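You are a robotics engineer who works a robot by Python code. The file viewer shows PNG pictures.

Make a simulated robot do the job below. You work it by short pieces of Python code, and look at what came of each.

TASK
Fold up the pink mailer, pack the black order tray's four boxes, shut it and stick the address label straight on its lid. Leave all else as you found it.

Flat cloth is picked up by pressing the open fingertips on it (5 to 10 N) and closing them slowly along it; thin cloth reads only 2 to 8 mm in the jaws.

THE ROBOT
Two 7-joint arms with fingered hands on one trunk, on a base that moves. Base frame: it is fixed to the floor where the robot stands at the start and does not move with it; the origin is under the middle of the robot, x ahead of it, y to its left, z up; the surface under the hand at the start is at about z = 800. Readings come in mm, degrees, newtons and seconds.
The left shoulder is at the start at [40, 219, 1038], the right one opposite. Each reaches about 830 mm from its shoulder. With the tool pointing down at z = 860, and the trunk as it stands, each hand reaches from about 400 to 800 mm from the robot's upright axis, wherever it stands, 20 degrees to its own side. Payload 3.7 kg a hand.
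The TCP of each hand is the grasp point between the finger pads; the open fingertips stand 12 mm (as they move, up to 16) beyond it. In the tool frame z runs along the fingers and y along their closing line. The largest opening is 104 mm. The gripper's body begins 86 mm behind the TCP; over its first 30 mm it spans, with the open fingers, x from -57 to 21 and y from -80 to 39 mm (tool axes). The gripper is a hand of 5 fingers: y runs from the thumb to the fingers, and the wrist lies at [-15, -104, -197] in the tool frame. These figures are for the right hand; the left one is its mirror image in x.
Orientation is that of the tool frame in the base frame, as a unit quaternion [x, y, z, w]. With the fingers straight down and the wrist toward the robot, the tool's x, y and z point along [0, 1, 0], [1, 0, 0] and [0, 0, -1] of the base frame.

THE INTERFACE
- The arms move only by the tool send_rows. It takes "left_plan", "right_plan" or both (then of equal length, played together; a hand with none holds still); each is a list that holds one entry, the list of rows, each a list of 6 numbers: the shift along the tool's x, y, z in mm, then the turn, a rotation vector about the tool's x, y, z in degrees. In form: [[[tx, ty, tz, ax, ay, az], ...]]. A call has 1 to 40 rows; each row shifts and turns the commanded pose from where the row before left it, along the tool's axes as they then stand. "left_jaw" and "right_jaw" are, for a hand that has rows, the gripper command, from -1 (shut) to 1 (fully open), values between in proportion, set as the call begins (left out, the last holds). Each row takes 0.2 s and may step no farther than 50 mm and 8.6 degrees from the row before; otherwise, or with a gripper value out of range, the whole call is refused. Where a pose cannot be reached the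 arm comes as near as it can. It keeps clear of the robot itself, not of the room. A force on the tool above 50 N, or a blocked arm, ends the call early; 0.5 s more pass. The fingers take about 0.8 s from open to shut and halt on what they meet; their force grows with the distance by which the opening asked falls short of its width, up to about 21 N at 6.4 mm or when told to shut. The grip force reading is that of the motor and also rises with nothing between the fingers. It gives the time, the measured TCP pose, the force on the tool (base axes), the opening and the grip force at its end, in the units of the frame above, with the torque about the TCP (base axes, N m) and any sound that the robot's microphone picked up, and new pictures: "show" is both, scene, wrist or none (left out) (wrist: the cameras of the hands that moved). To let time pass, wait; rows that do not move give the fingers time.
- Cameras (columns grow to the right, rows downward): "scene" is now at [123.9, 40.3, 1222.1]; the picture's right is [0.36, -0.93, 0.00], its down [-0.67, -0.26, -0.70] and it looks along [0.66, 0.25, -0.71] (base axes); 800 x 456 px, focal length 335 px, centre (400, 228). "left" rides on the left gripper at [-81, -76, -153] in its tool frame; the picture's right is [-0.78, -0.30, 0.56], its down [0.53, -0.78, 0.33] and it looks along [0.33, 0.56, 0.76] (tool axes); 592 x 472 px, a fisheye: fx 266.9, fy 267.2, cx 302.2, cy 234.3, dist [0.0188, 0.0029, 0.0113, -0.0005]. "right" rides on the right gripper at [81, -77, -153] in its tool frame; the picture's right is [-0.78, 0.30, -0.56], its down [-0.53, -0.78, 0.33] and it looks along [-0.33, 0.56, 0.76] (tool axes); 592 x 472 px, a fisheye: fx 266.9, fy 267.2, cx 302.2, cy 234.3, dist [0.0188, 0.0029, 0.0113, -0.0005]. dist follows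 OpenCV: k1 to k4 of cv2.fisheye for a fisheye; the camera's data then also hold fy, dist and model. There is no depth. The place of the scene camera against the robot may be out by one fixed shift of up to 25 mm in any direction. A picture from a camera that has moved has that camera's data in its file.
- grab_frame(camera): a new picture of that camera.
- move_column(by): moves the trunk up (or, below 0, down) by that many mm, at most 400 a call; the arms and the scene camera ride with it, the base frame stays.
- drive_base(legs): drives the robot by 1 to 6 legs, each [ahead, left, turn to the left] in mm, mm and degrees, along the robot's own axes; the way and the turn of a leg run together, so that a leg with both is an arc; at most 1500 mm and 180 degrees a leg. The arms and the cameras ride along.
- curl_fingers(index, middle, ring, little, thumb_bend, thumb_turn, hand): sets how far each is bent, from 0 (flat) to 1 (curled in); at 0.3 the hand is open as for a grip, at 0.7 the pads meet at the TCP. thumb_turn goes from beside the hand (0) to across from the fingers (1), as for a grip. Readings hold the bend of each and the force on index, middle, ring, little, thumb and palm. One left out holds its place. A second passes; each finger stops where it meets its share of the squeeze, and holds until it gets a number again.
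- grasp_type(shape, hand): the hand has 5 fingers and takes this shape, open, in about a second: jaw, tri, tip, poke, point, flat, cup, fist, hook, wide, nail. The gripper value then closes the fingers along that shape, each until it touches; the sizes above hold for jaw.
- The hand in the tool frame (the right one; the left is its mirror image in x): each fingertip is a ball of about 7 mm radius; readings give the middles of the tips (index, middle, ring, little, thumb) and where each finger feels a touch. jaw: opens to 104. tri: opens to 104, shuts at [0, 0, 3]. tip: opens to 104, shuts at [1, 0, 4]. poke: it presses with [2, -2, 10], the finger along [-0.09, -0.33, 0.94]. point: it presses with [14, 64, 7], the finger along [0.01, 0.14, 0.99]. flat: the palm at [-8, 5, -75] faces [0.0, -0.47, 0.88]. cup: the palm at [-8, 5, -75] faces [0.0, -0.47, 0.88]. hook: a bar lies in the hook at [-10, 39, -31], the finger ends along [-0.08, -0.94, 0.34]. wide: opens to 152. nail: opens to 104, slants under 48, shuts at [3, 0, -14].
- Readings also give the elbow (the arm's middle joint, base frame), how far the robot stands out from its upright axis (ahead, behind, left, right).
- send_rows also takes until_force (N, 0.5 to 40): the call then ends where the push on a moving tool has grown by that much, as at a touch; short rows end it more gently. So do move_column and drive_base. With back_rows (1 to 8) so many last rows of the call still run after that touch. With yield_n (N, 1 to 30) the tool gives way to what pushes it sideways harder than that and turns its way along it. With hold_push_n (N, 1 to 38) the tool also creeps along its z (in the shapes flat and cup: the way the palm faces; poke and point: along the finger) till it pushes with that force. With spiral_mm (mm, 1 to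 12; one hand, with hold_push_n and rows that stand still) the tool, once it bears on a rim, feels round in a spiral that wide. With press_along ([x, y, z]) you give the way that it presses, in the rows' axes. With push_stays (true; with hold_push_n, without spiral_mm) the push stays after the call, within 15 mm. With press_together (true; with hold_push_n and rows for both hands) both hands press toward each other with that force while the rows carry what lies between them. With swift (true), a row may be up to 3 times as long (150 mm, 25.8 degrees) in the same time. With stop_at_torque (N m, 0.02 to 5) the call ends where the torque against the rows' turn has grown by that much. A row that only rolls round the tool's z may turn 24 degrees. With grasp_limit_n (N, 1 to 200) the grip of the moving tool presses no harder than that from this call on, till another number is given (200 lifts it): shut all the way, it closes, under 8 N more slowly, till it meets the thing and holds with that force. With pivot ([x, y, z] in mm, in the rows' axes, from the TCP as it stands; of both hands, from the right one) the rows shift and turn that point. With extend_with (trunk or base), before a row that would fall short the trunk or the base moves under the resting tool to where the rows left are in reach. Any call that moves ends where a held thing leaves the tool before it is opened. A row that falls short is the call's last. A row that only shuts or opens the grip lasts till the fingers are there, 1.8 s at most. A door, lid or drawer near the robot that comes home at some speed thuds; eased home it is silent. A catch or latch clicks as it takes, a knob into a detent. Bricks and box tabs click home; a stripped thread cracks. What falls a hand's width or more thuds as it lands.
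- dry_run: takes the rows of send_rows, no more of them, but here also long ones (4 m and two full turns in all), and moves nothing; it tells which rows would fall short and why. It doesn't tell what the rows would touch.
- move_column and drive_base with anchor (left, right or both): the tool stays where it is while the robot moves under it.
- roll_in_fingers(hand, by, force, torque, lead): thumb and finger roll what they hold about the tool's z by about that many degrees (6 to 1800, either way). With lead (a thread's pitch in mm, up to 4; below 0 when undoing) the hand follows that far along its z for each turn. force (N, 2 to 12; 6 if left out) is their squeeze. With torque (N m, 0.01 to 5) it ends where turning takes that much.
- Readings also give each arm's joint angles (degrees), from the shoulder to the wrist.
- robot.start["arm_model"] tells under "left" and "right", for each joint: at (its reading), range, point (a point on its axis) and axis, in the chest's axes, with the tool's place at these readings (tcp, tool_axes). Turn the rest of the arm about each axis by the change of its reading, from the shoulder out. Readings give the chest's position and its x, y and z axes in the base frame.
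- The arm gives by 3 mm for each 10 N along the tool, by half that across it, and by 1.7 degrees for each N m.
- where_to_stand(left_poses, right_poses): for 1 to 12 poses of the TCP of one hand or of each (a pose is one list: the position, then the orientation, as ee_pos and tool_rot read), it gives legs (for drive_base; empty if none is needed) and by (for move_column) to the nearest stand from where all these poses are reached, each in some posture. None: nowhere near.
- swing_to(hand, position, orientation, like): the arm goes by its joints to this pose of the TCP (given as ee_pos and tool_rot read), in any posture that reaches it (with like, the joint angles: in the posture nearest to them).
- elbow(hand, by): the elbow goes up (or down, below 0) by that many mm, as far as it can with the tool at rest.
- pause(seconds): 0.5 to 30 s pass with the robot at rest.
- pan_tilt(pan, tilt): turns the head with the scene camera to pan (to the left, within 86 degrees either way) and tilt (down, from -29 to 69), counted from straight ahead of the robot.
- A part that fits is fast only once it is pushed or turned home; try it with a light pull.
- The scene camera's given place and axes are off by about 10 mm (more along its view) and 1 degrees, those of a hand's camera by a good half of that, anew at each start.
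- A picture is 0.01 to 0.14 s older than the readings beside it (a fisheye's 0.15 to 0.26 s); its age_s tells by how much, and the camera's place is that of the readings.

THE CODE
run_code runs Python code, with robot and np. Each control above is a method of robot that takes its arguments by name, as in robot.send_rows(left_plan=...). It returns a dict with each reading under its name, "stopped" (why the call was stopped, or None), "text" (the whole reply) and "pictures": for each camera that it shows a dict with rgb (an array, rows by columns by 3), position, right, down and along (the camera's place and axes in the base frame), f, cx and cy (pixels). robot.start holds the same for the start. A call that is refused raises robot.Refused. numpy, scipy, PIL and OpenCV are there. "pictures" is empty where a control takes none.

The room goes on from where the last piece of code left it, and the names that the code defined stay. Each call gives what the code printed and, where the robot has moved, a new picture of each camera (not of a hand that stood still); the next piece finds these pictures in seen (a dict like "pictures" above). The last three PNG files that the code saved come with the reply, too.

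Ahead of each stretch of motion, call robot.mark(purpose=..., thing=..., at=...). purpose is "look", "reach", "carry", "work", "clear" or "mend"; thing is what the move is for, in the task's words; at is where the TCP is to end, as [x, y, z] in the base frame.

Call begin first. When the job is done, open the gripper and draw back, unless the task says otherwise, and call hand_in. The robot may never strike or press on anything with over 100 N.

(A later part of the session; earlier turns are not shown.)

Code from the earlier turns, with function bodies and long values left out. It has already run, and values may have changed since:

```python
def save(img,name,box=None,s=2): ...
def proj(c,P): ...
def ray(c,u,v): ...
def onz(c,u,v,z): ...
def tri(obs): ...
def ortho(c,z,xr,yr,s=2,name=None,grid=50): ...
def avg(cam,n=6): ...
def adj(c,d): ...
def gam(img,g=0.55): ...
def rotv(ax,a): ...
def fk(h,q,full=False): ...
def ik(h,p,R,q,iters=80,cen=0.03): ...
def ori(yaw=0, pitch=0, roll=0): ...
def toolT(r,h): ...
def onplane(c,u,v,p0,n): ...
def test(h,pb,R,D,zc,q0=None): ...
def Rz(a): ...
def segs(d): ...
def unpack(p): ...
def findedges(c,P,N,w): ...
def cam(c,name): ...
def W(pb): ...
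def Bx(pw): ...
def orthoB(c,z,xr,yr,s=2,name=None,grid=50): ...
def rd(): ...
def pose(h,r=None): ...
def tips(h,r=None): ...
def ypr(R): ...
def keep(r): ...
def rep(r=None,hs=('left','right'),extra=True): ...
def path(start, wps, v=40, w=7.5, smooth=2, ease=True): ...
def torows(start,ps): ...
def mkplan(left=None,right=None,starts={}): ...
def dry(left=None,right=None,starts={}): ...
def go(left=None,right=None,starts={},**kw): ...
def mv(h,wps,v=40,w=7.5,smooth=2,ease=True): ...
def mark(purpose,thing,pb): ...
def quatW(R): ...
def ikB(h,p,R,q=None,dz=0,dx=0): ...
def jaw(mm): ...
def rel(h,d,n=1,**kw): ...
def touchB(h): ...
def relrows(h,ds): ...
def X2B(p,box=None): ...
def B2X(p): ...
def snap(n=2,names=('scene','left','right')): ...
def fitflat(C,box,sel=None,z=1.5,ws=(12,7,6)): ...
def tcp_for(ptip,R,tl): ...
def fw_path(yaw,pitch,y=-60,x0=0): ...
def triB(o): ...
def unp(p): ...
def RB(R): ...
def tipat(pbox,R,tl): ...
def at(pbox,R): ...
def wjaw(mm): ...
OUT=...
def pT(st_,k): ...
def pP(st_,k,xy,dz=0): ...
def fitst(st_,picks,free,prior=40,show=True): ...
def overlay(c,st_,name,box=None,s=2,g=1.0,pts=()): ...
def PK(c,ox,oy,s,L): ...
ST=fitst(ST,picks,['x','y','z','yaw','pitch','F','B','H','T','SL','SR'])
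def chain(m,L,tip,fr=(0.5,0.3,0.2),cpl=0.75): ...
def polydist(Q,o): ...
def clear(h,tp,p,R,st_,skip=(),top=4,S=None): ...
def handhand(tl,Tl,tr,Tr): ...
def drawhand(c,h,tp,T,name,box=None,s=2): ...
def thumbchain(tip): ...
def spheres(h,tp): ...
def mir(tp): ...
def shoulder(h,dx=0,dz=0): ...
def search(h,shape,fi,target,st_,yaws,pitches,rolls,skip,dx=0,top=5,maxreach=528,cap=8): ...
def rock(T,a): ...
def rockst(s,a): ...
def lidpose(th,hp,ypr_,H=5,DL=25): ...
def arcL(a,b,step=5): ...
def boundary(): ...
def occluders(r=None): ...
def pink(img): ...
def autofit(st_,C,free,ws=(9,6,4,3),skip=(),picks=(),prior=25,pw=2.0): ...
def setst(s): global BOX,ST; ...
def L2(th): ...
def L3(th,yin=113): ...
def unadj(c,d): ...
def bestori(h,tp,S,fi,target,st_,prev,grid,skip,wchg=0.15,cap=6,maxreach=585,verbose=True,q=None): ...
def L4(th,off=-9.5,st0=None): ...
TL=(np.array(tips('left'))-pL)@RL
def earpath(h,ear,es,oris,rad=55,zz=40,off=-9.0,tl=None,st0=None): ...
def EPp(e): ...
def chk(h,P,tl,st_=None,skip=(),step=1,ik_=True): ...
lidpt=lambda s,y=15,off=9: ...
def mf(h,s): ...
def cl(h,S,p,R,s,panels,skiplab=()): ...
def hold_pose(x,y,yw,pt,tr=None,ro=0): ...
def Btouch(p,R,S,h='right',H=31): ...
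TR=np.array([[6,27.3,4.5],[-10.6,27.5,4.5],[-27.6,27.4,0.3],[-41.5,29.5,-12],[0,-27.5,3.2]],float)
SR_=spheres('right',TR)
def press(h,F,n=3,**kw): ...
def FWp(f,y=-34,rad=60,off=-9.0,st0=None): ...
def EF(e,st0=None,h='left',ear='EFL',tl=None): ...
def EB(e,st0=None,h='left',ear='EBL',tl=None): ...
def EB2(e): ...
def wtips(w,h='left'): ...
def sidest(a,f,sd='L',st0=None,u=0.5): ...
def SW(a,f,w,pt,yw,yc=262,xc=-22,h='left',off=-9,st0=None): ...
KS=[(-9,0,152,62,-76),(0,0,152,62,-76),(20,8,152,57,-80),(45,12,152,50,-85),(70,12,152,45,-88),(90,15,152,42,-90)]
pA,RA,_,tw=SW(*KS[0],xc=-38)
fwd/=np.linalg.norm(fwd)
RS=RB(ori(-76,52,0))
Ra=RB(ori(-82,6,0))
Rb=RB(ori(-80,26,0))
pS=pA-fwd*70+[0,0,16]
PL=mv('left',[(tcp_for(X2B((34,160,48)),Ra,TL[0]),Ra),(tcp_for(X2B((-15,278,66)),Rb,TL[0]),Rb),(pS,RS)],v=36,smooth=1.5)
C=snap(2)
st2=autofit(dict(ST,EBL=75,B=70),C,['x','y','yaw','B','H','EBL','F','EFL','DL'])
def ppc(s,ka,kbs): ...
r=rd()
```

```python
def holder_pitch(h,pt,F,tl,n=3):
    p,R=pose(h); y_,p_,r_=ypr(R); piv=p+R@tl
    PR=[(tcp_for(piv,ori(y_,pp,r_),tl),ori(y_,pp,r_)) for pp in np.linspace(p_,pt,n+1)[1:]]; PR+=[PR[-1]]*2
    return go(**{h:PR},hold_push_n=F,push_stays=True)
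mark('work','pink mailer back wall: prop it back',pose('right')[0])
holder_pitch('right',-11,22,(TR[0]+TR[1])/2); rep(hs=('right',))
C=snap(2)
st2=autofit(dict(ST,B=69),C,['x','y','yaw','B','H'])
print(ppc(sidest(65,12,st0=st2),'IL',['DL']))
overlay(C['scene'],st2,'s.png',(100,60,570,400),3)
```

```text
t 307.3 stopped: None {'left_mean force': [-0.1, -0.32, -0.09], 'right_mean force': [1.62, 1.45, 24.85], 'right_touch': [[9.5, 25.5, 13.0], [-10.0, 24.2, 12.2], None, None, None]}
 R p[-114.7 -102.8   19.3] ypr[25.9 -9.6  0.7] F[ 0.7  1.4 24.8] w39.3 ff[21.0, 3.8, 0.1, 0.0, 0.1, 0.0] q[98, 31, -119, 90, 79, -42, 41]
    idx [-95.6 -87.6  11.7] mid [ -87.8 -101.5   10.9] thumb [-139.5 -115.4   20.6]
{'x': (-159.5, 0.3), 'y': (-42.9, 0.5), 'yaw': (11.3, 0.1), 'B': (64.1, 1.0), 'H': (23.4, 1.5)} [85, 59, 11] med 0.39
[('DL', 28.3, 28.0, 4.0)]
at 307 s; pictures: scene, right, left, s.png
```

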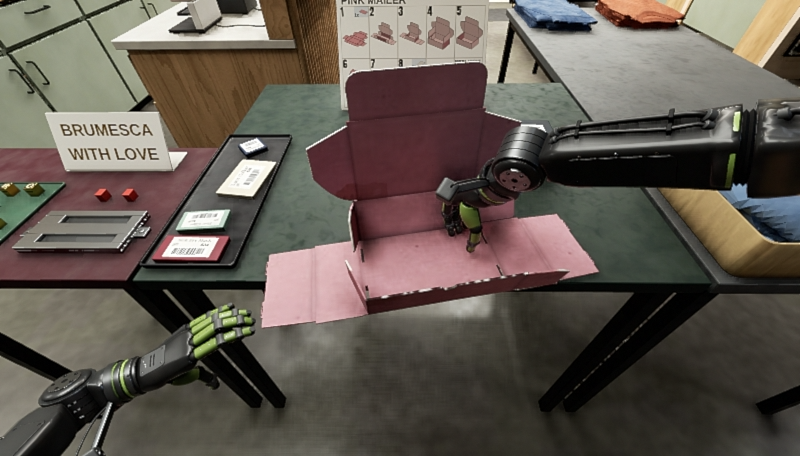

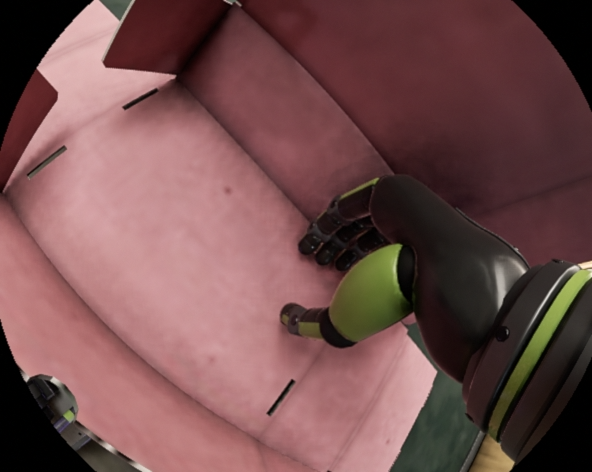

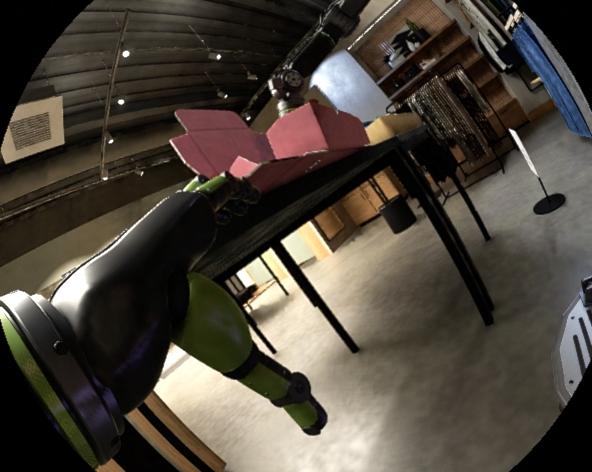

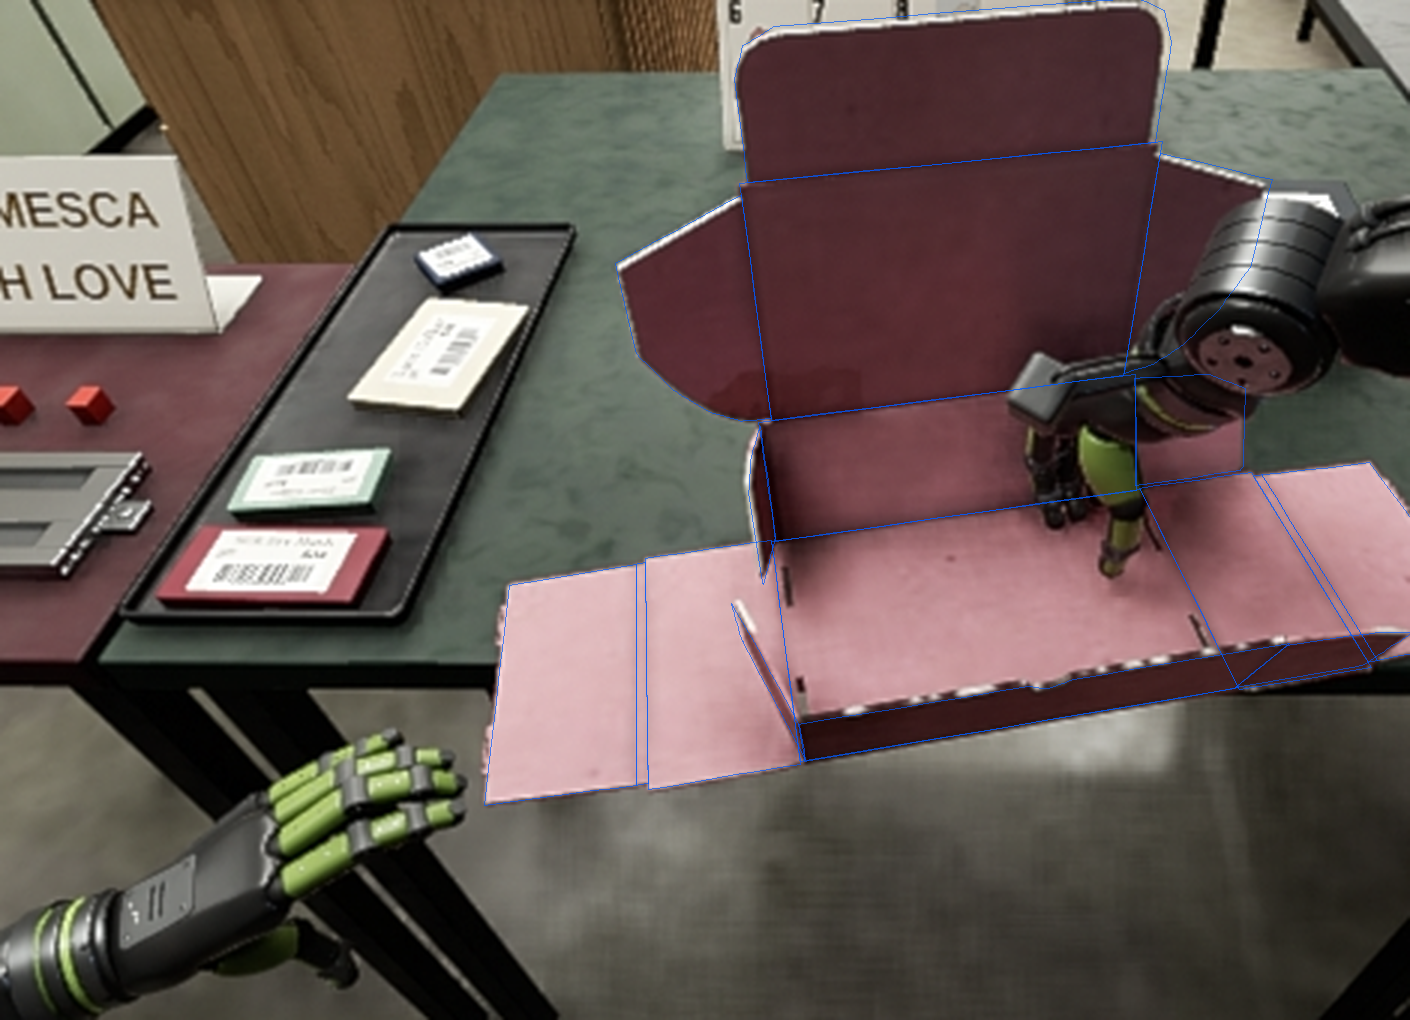

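```python
setst(dict(st2,B=64,H=25)); r=rd(); print(r['left_fingertips'],r['left_grip_width'])
pA,RA,_,tw=SW(-10,0,152,60,-76,xc=-38)
P1=mv('left',[(pA-fwd*45+[0,0,2],RA),(pA,RA)],v=24,smooth=1)
chk('left',P1,tw,ik_=False)
mark('reach','pink mailer left side wall',pA); go(left=P1)
KS=[(0,0,152,60,-76),(20,8,152,56,-80),(45,12,152,50,-85)]
P2=mv('left',[SW(*k,xc=-38)[:2] for k in KS],v=16,smooth=1)
mark('work','pink mailer left side wall: fold up',SW(90,15,152,42,-90,xc=-38)[0]); go(left=P2); rep()
C=snap(2)
st2=autofit(sidest(45,12),C,['x','y','yaw','SL','IL','F','EFL','B','EBL'])
overlay(C['scene'],st2,'s.png',(100,60,570,400),3)
overlay(C['left'],st2,'l.png',None,2)
```

```text
[[-6.0, 82.9, -14.0], [11.2, 82.4, -12.6], [27.9, 82.9, -16.7], [45.9, 78.2, -37.9], [-0.8, -83.7, -15.1]] 151.9
0 [-294.  277.  -98.] [(20.7, 'IL', 'i3'), (39.6, 'table', 'l3')] 
1 [-286.  259. -108.] [(20.7, 'IL', 'm3'), (34.4, 'table', 'l3')] 
2 [-276.  237. -109.] [(12.0, 'IL', 'm2'), (24.2, 'table', 'l3')] 
3 [-271.  226. -109.] [(10.8, 'IL', 'm2'), (19.0, 'table', 'l3')] 
t 312.0 stopped: None {'left_touch': [[-10.2, 89.3, -10.3], None, None, None, None], 'right_touch': [[9.8, 28.3, 12.8], [-9.2, 26.5, 11.6], None, None, None]}
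 L p[-265.7  206.8   32.3] ypr[-73.6  49.9   0. ] F[-0.7  1.2 -0.9] w151.9 ff[1.0, 0.0, 0.0, 0.0, 0.0, 0.1] q[0, 50, -11, 97, 137, -61, -93]
    idx [-259.4  164.2  104.7] mid [-242.8  168.3  104.9] thumb [-284.9  269.3  -22.1]
 R p[-115.7 -102.8   19.6] ypr[26.  -9.7  0.5] F[-1.9  1.5 24.3] w39.1 ff[11.8, 11.1, 0.1, 0.0, 0.0, 0.0] q[98, 31, -119, 90, 79, -43, 41]
    idx [-95.7 -85.9  11.7] mid [ -87.7 -102.    10.8] thumb [-140.4 -115.4   21. ]
{'x': (-160.1, 0.5), 'y': (-45.1, 0.6), 'yaw': (11.7, 0.1), 'SL': (45.7, 0.8), 'IL': (3.5, 1.6), 'F': (67.7, 1.8), 'EFL': (72.9, 20.8), 'B': (62.4, 0.1), 'EBL': (82.0, 25.0)} [87, 43, 16] med 0.35
at 312 s; pictures: scene, left, s.png, l.png
```

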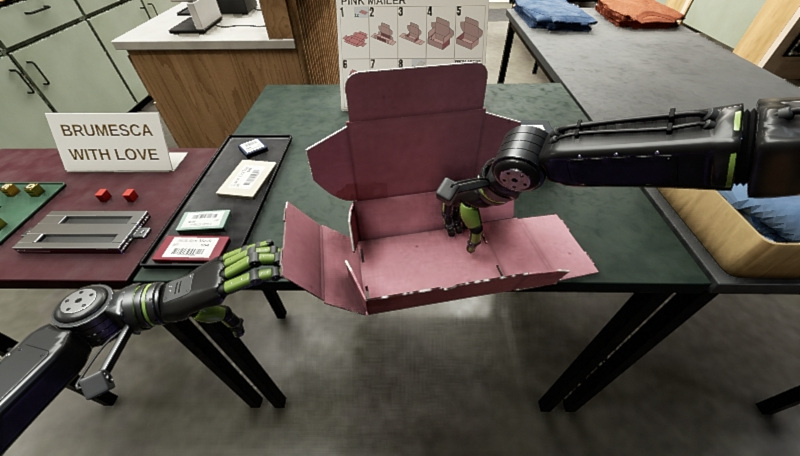

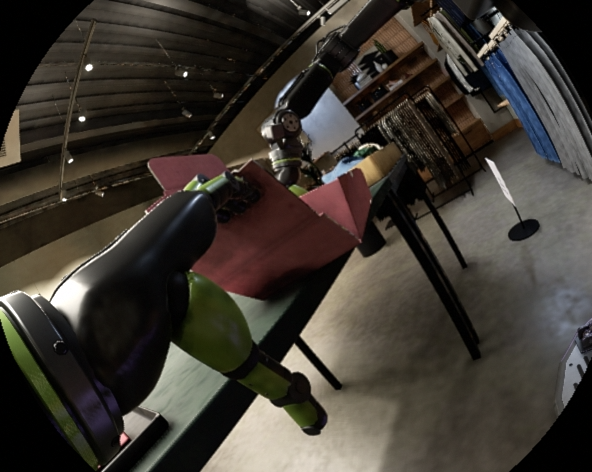

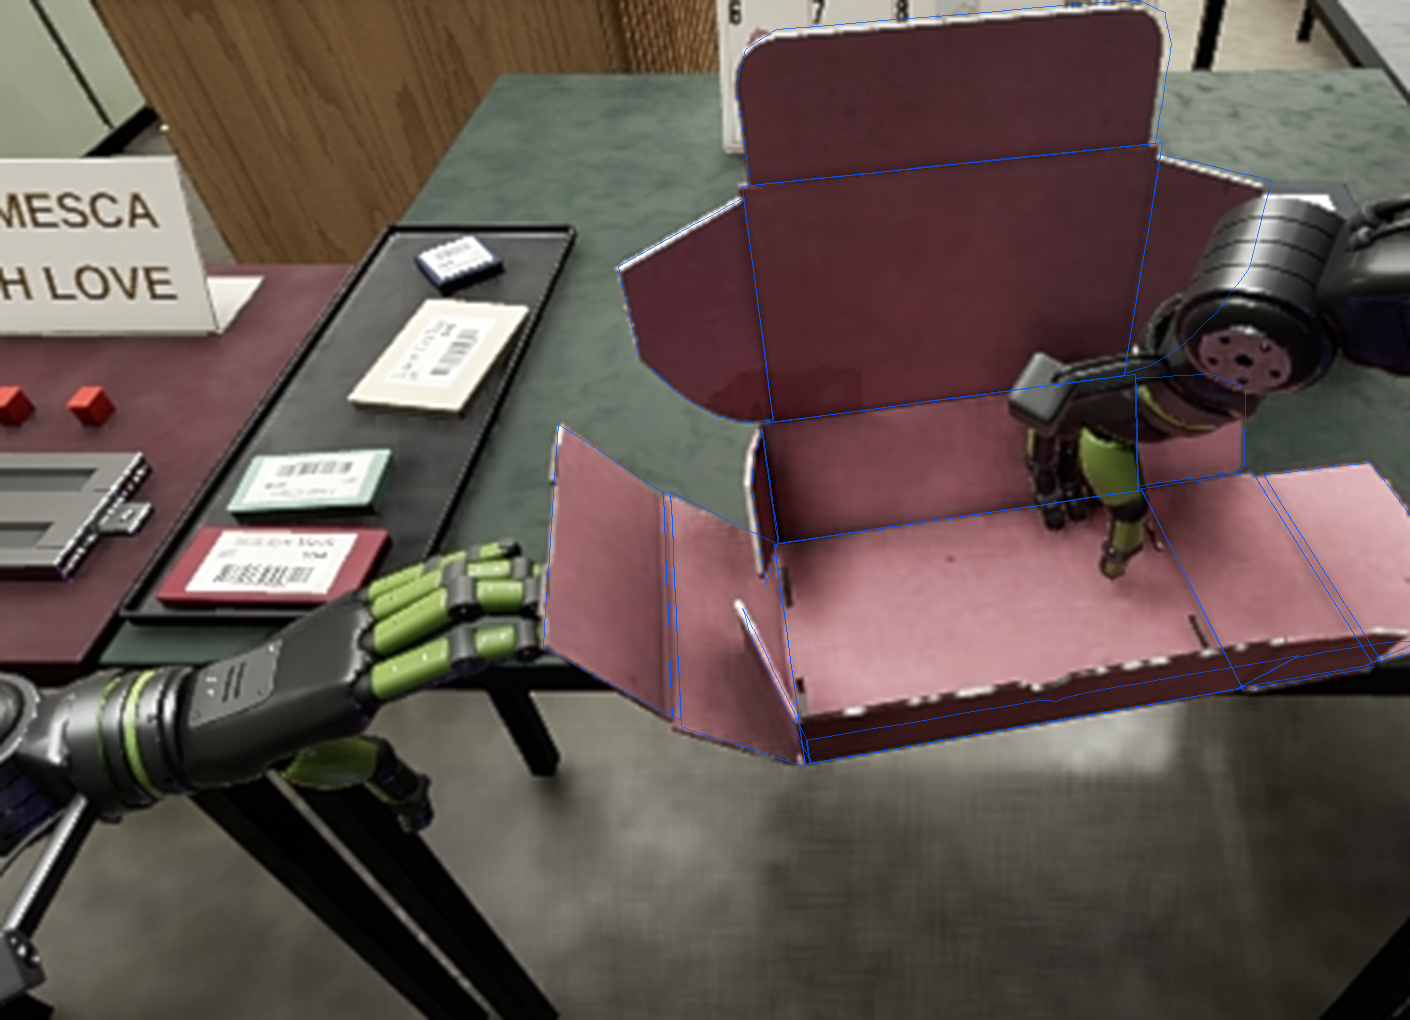

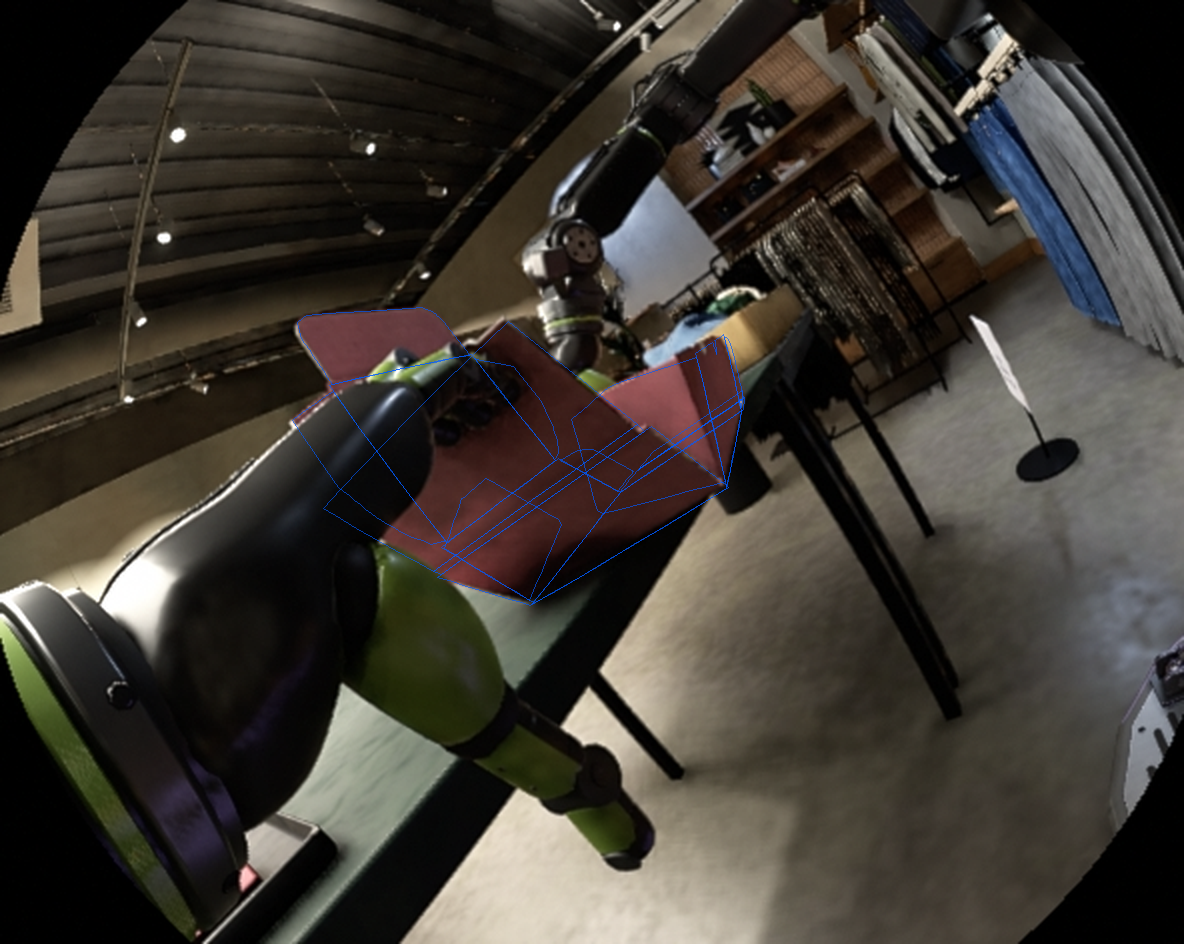

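```python
KS=[(68,11,152,46,-88),(90,15,152,42,-90),(90,42,152,38,-90)]
P2=mv('left',[SW(*k,xc=xc)[:2] for k,xc in zip(KS,(-35,-31,-28))],v=15,smooth=1)
go(left=P2); rep()
C=snap(2)
st2=autofit(sidest(92,40),C,['x','y','yaw','SL','IL','F','B'])
overlay(C['scene'],st2,'s.png',(100,60,570,400),3)
overlay(C['left'],st2,'l.png',None,2)
overlay(C['right'],st2,'r.png',None,2)
```

```text
t 314.5 stopped: None {'left_touch': [None, [10.5, 86.6, -5.8], None, None, None], 'right_touch': [[10.0, 28.3, 12.4], [-9.6, 26.3, 12.2], None, None, None]}
 L p[-226.1   95.9   69.9] ypr[-78.6  38.4  -0.2] F[-0.3  2.8  1.3] w152.0 ff[0.1, 2.2, 0.0, 0.1, 0.0, 0.0] q[27, 46, -34, 104, 115, -51, -64]
    idx [-221.4   40.9  133.1] mid [-203.6   42.   131.4] thumb [-241.8  169.2   29.7]
 R p[-115.8 -102.6   19.2] ypr[26.  -9.8  0.6] F[-3.  -0.8 22.4] w40.8 ff[16.5, 6.7, 0.0, 0.0, 0.1, 0.1] q[98, 31, -119, 90, 80, -43, 41]
    idx [-95.  -85.5  10.6] mid [ -87.9 -101.8   10.3] thumb [-140.6 -115.2   20.6]
{'x': (-162.0, 1.5), 'y': (-46.5, 0.7), 'yaw': (12.2, 0.3), 'SL': (77.5, 9.2), 'IL': (29.2, 12.1), 'F': (77.2, 1.2), 'B': (63.1, 0.2)} [36, 45, 22] med 0.33
at 314 s; pictures: scene, left, s.png, l.png, r.png
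```

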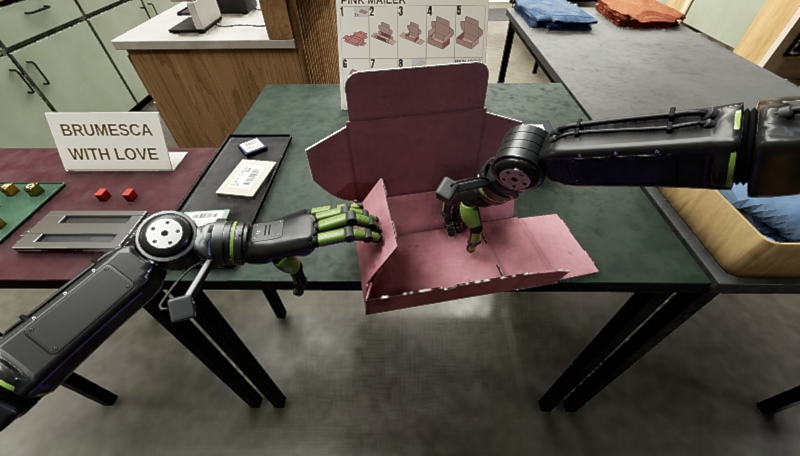

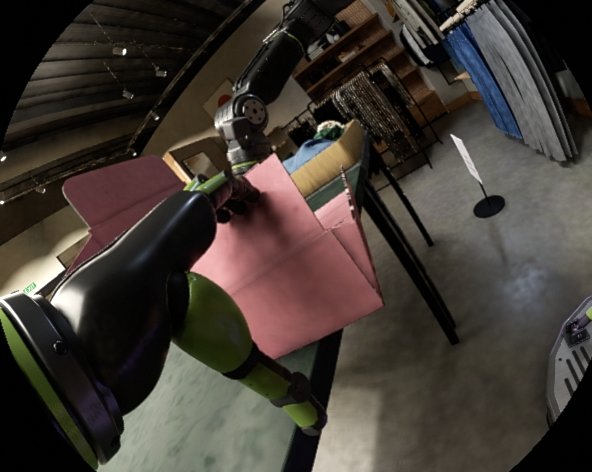

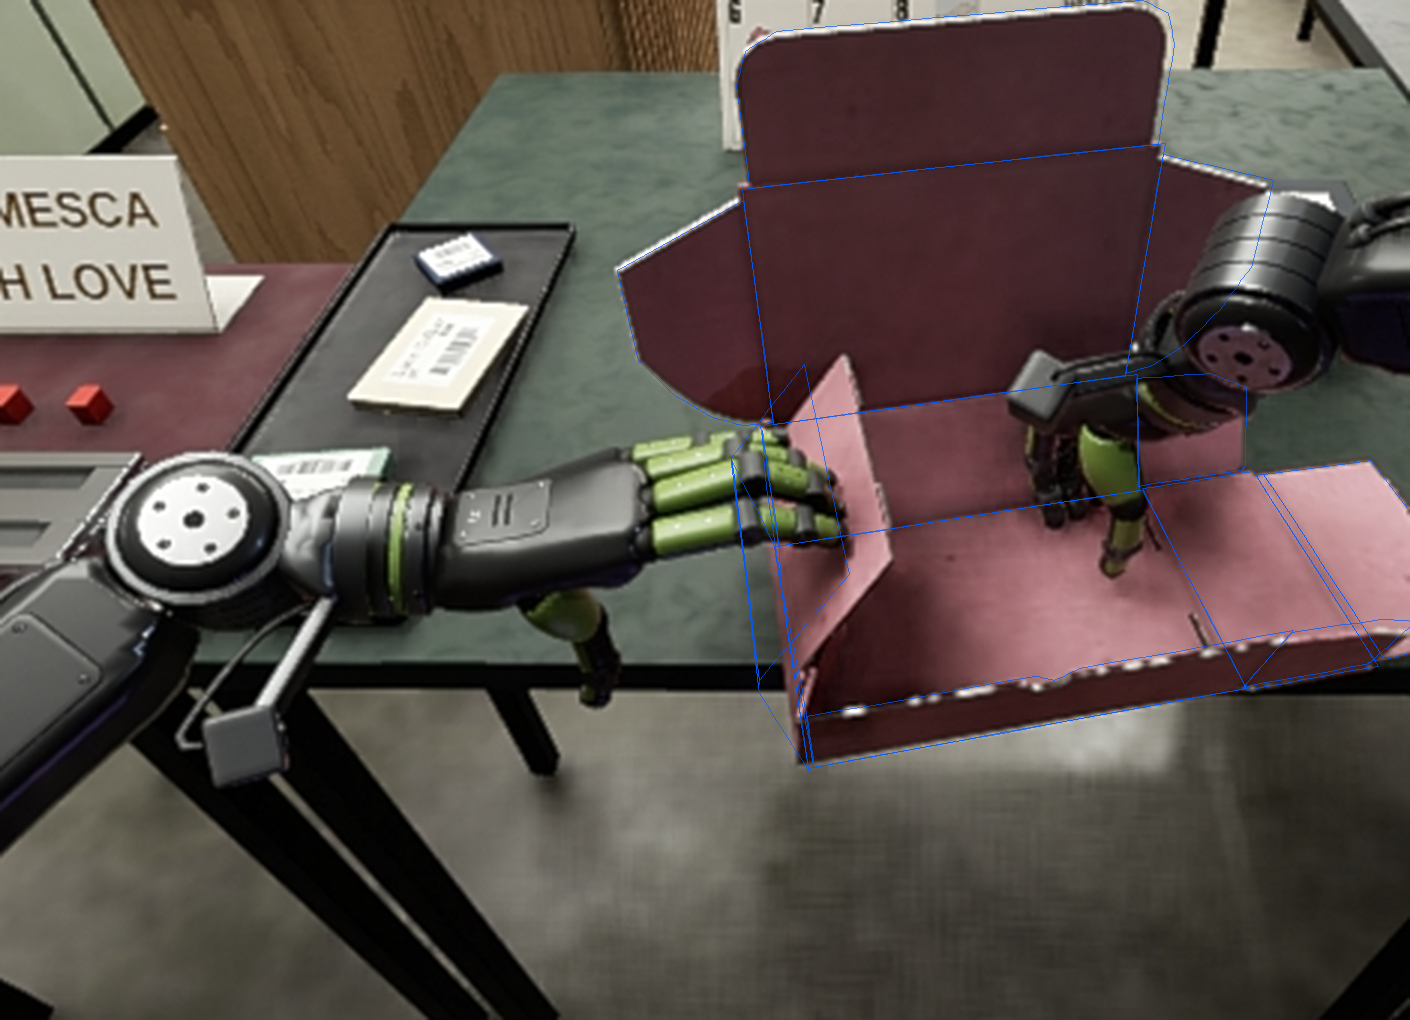

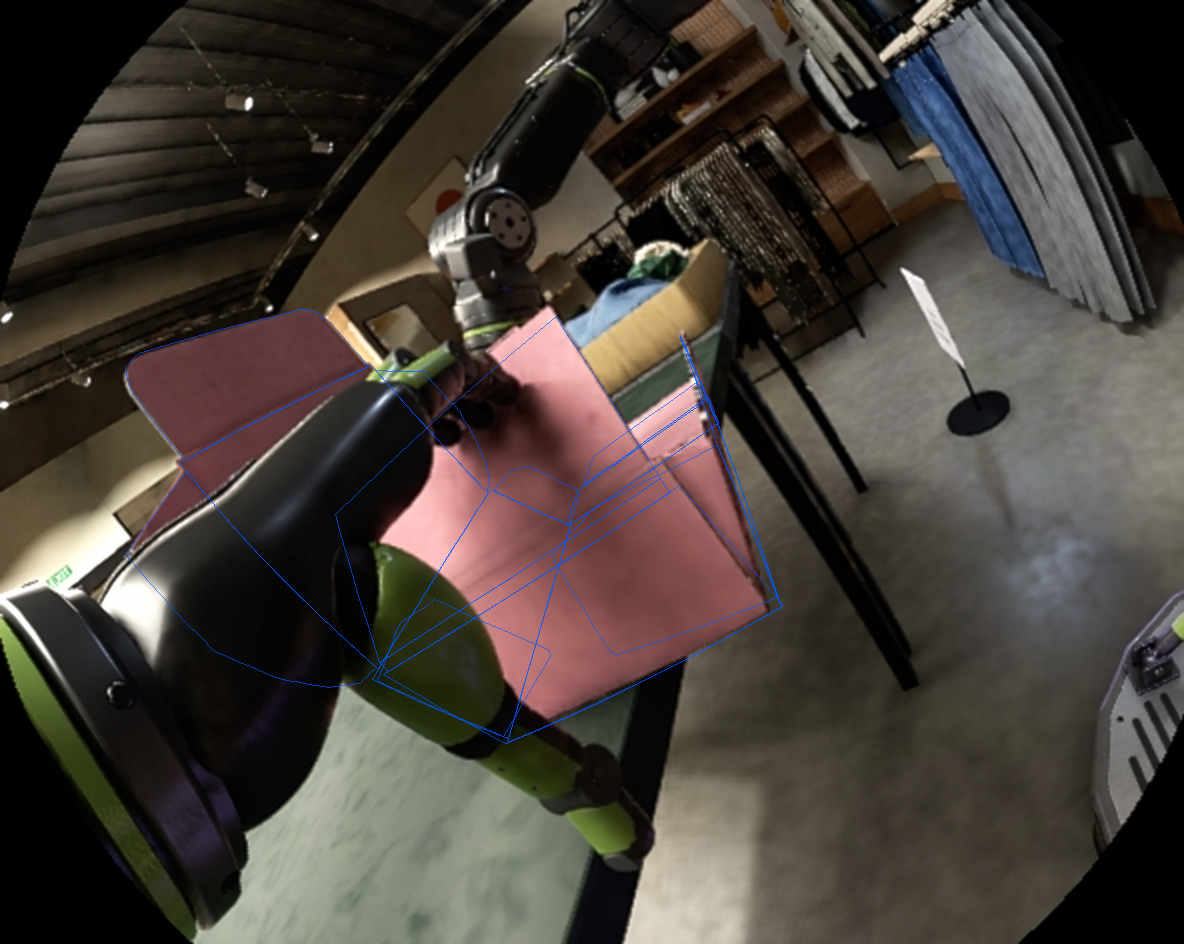

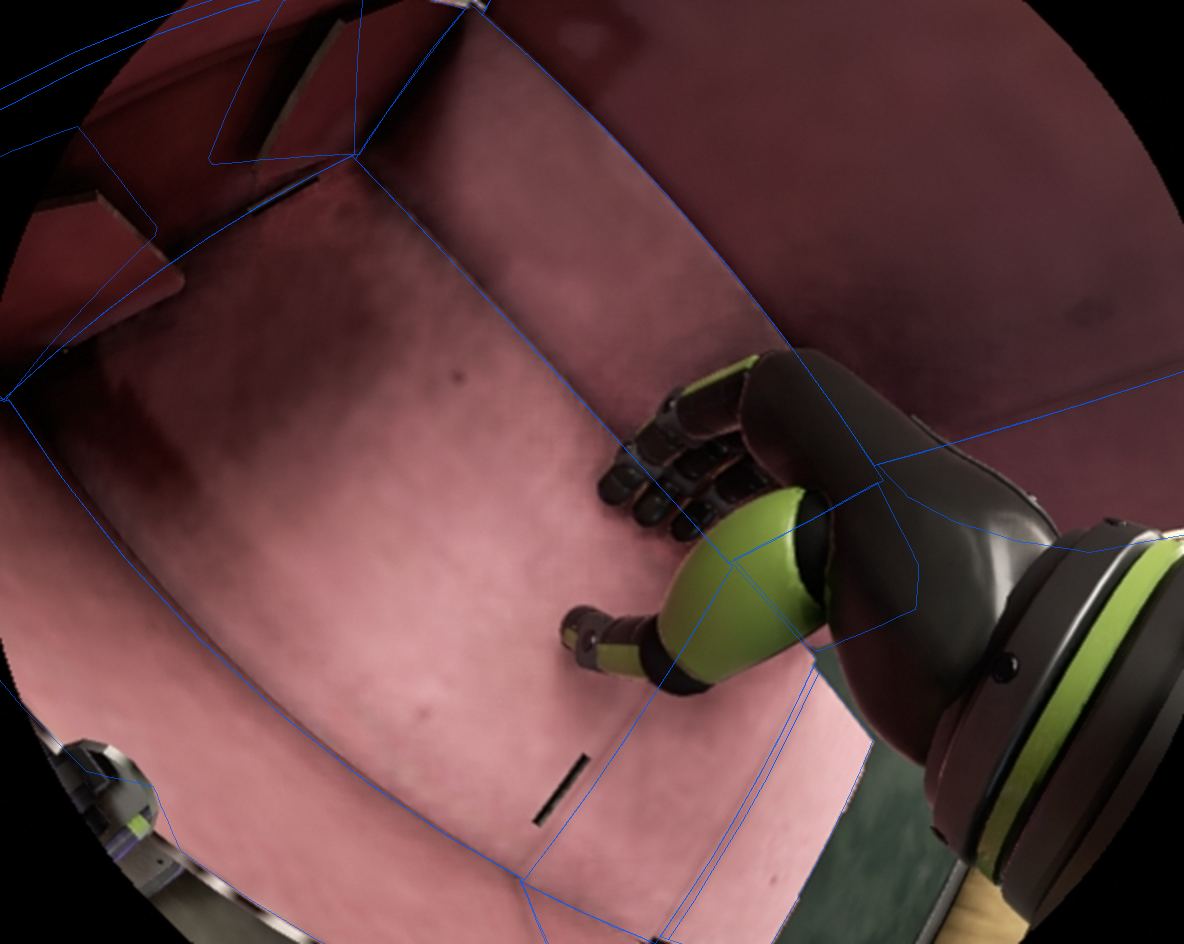

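```python
p,R=pose('right'); y_,p_,r_=ypr(R); tl=(TR[0]+TR[1])/2; piv=p+R@tl
PR=[(tcp_for(piv,ori(y_,pp,r_),tl),ori(y_,pp,r_)) for pp in (-5,0.3)]
piv=PR[-1][0]+PR[-1][1]@TR[4]
PR+=[(tcp_for(piv,ori(y_,pp,r_),TR[4]),ori(y_,pp,r_)) for pp in (5.5,11,16)]; PR+=[PR[-1]]*2
print(Btouch(*PR[-1],SR_,H=28),cl('right',SR_,*PR[-1],dict(ST,F=90),['F','EFR']),handhand(wtips(72),SW(90,95,72,30,-90)[:2],TR,PR[-1]))
mark('work','pink mailer base: hold it down',PR[-1][0])
go(right=PR,hold_push_n=24,push_stays=True); rep()
C=snap(2)
st2=autofit(dict(sidest(95,36),F=73,EFL=100,EBL=100),C,['x','y','yaw','SL','IL','F','B','EFL','EBL'])
overlay(C['scene'],st2,'s.png',(200,60,600,400),3)
overlay(C['right'],st2,'r.png',None,2)
```

```text
(93, ('B', 'm1')) (28.8, 'F', 'ring') (95.4, 'i2', 'cam')
t 316.4 stopped: None {'left_mean force': [0.45, 2.03, 0.93], 'left_touch': [None, [7.4, 86.3, -5.9], None, None, None], 'right_mean force': [-6.16, -2.07, 27.38], 'right_touch': [None, None, None, None, [2.7, -30.4, 12.1]]}
 L p[-225.7   95.5   71. ] ypr[-78.5  38.4   0.1] F[-0.2  1.8  0.9] w152.0 ff[0.0, 2.0, 0.0, 0.1, 0.0, 0.1] q[27, 46, -34, 104, 115, -51, -64]
    idx [-221.1   40.4  134.2] mid [-203.3   41.5  132.6] thumb [-241.3  168.8   30.8]
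 R p[-122.5 -107.5   22. ] ypr[26.3 13.4  0.9] F[-6.1 -4.  27.2] w39.4 ff[0.0, 0.1, 0.0, 0.0, 26.8, 0.0] q[87, 45, -111, 107, 29, -37, 73]
    idx [-100.6  -89.8   24.4] mid [ -93.3 -106.    23.8] thumb [-144.7 -118.4   13.4]
{'x': (-158.5, 1.2), 'y': (-48.1, 0.7), 'yaw': (11.7, 0.3), 'SL': (95.7, 5.9), 'IL': (8.2, 7.9), 'F': (72.3, 0.8), 'B': (63.2, 0.2), 'EFL': (100.0, 25.0), 'EBL': (100.0, 25.0)} [16, 56, 27] med 0.28
at 316 s; pictures: scene, right, s.png, r.png
```

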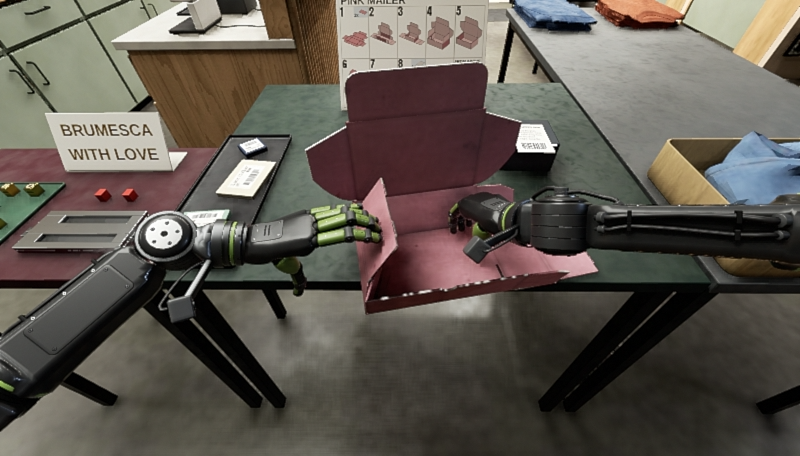

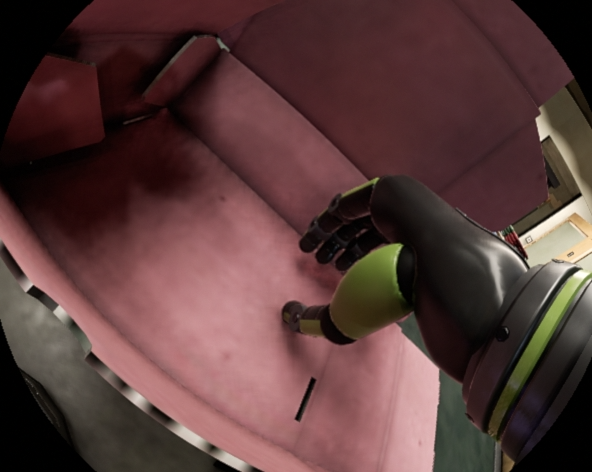

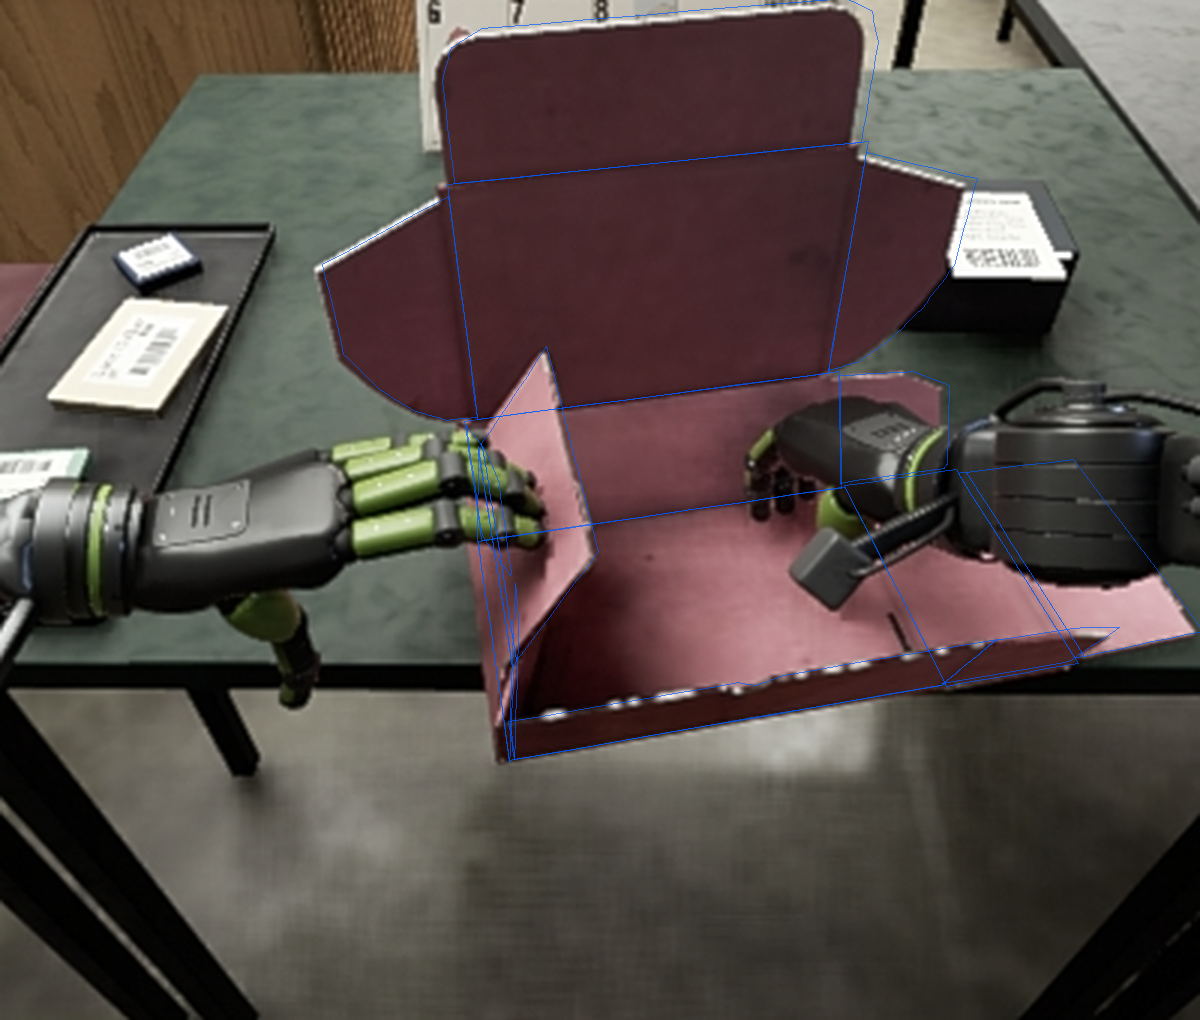

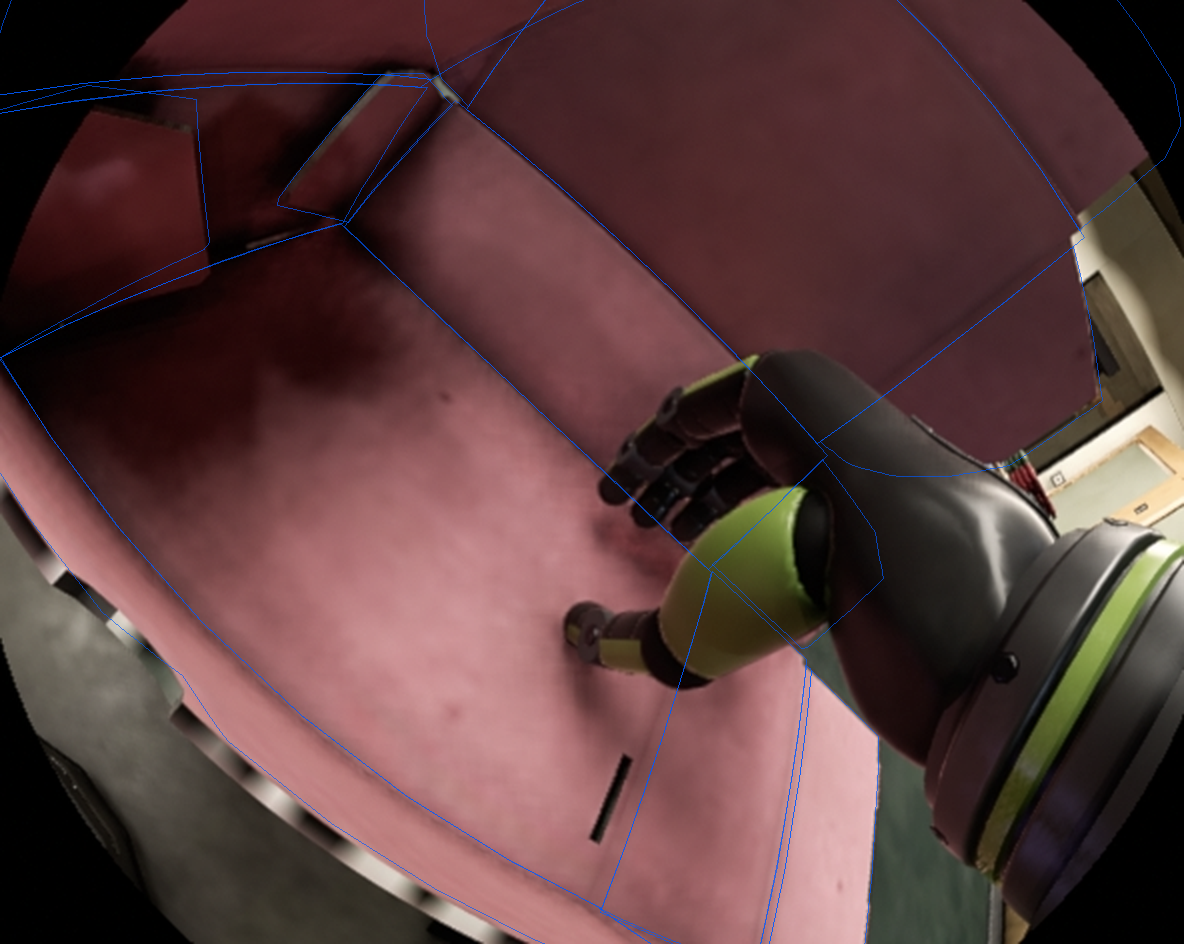

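```python
setst(dict(ST,x=-159.5,y=-44,yaw=11.6,F=72,B=63,H=25))
HP3=pose('right')
for k in [(93,68,116,34,-90),(92,96,80,28,-90)]:
    T=SW(*k,xc=-26); P=mv('left',[T[:2]],v=14,smooth=0)
    go(left=P,left_jaw=wjaw(k[2])); rep(hs=('left',)); print(B2X(tips('left')).round(0).tolist())
C=snap(2)
st2=autofit(dict(sidest(92,94),F=78,B=70,EFL=100,EBL=100),C,['SL','IL','F','B'])
overlay(C['scene'],st2,'s.png',(200,60,600,400),3)
overlay(C['left'],st2,'l.png',None,2)
save(gam(C['right']['rgb'],0.6) if 'gam' in globals() else C['right']['rgb'],'r.png',(0,0,400,300),3)
```

```text
t 317.5 stopped: None {'left_touch': [[-5.6, 60.0, 6.4], [9.7, 69.1, 7.3], None, None, None], 'right_touch': [None, None, None, None, [3.9, -29.5, 12.2]]}
 L p[-220.4   67.8   75.2] ypr[-78.5  34.   -0.2] F[0.8 1.1 3.9] w119.6 ff[0.6, 2.3, 0.0, 0.0, 0.1, 0.0] q[34, 44, -41, 105, 106, -48, -54]
    idx [-215.7   16.8  109.3] mid [-198.8   16.4  111.7] thumb [-230.8  119.4   41.1]
[[-43.0, 71.0, 109.0], [-26.0, 67.0, 112.0], [-11.0, 69.0, 114.0], [5.0, 85.0, 126.0], [-37.0, 174.0, 41.0]]
t 318.6 stopped: None {'left_touch': [[-6.4, 42.4, 9.9], [7.4, 46.5, 10.8], None, None, None], 'right_touch': [None, None, None, None, [3.1, -30.3, 12.1]]}
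 L p[-217.    54.6   76.2] ypr[-78.2  29.2   0.6] F[-2.   8.  13.2] w77.8 ff[1.1, 12.2, 0.0, 0.0, 0.0, 0.0] q[40, 43, -46, 106, 99, -49, -45]
    idx [-214.8   11.6   95.2] mid [-198.4   16.9   95.4] thumb [-223.8   87.5   52.8]
[[-43.0, 66.0, 95.0], [-26.0, 67.0, 95.0], [-9.0, 66.0, 101.0], [5.0, 76.0, 110.0], [-37.0, 142.0, 53.0]]
{'SL': (83.4, 1.2), 'IL': (47.0, 25.0), 'F': (78.0, 25.0), 'B': (71.1, 0.3)} [14, 30, 11] med 0.45
at 319 s; pictures: scene, left, s.png, l.png, r.png
```

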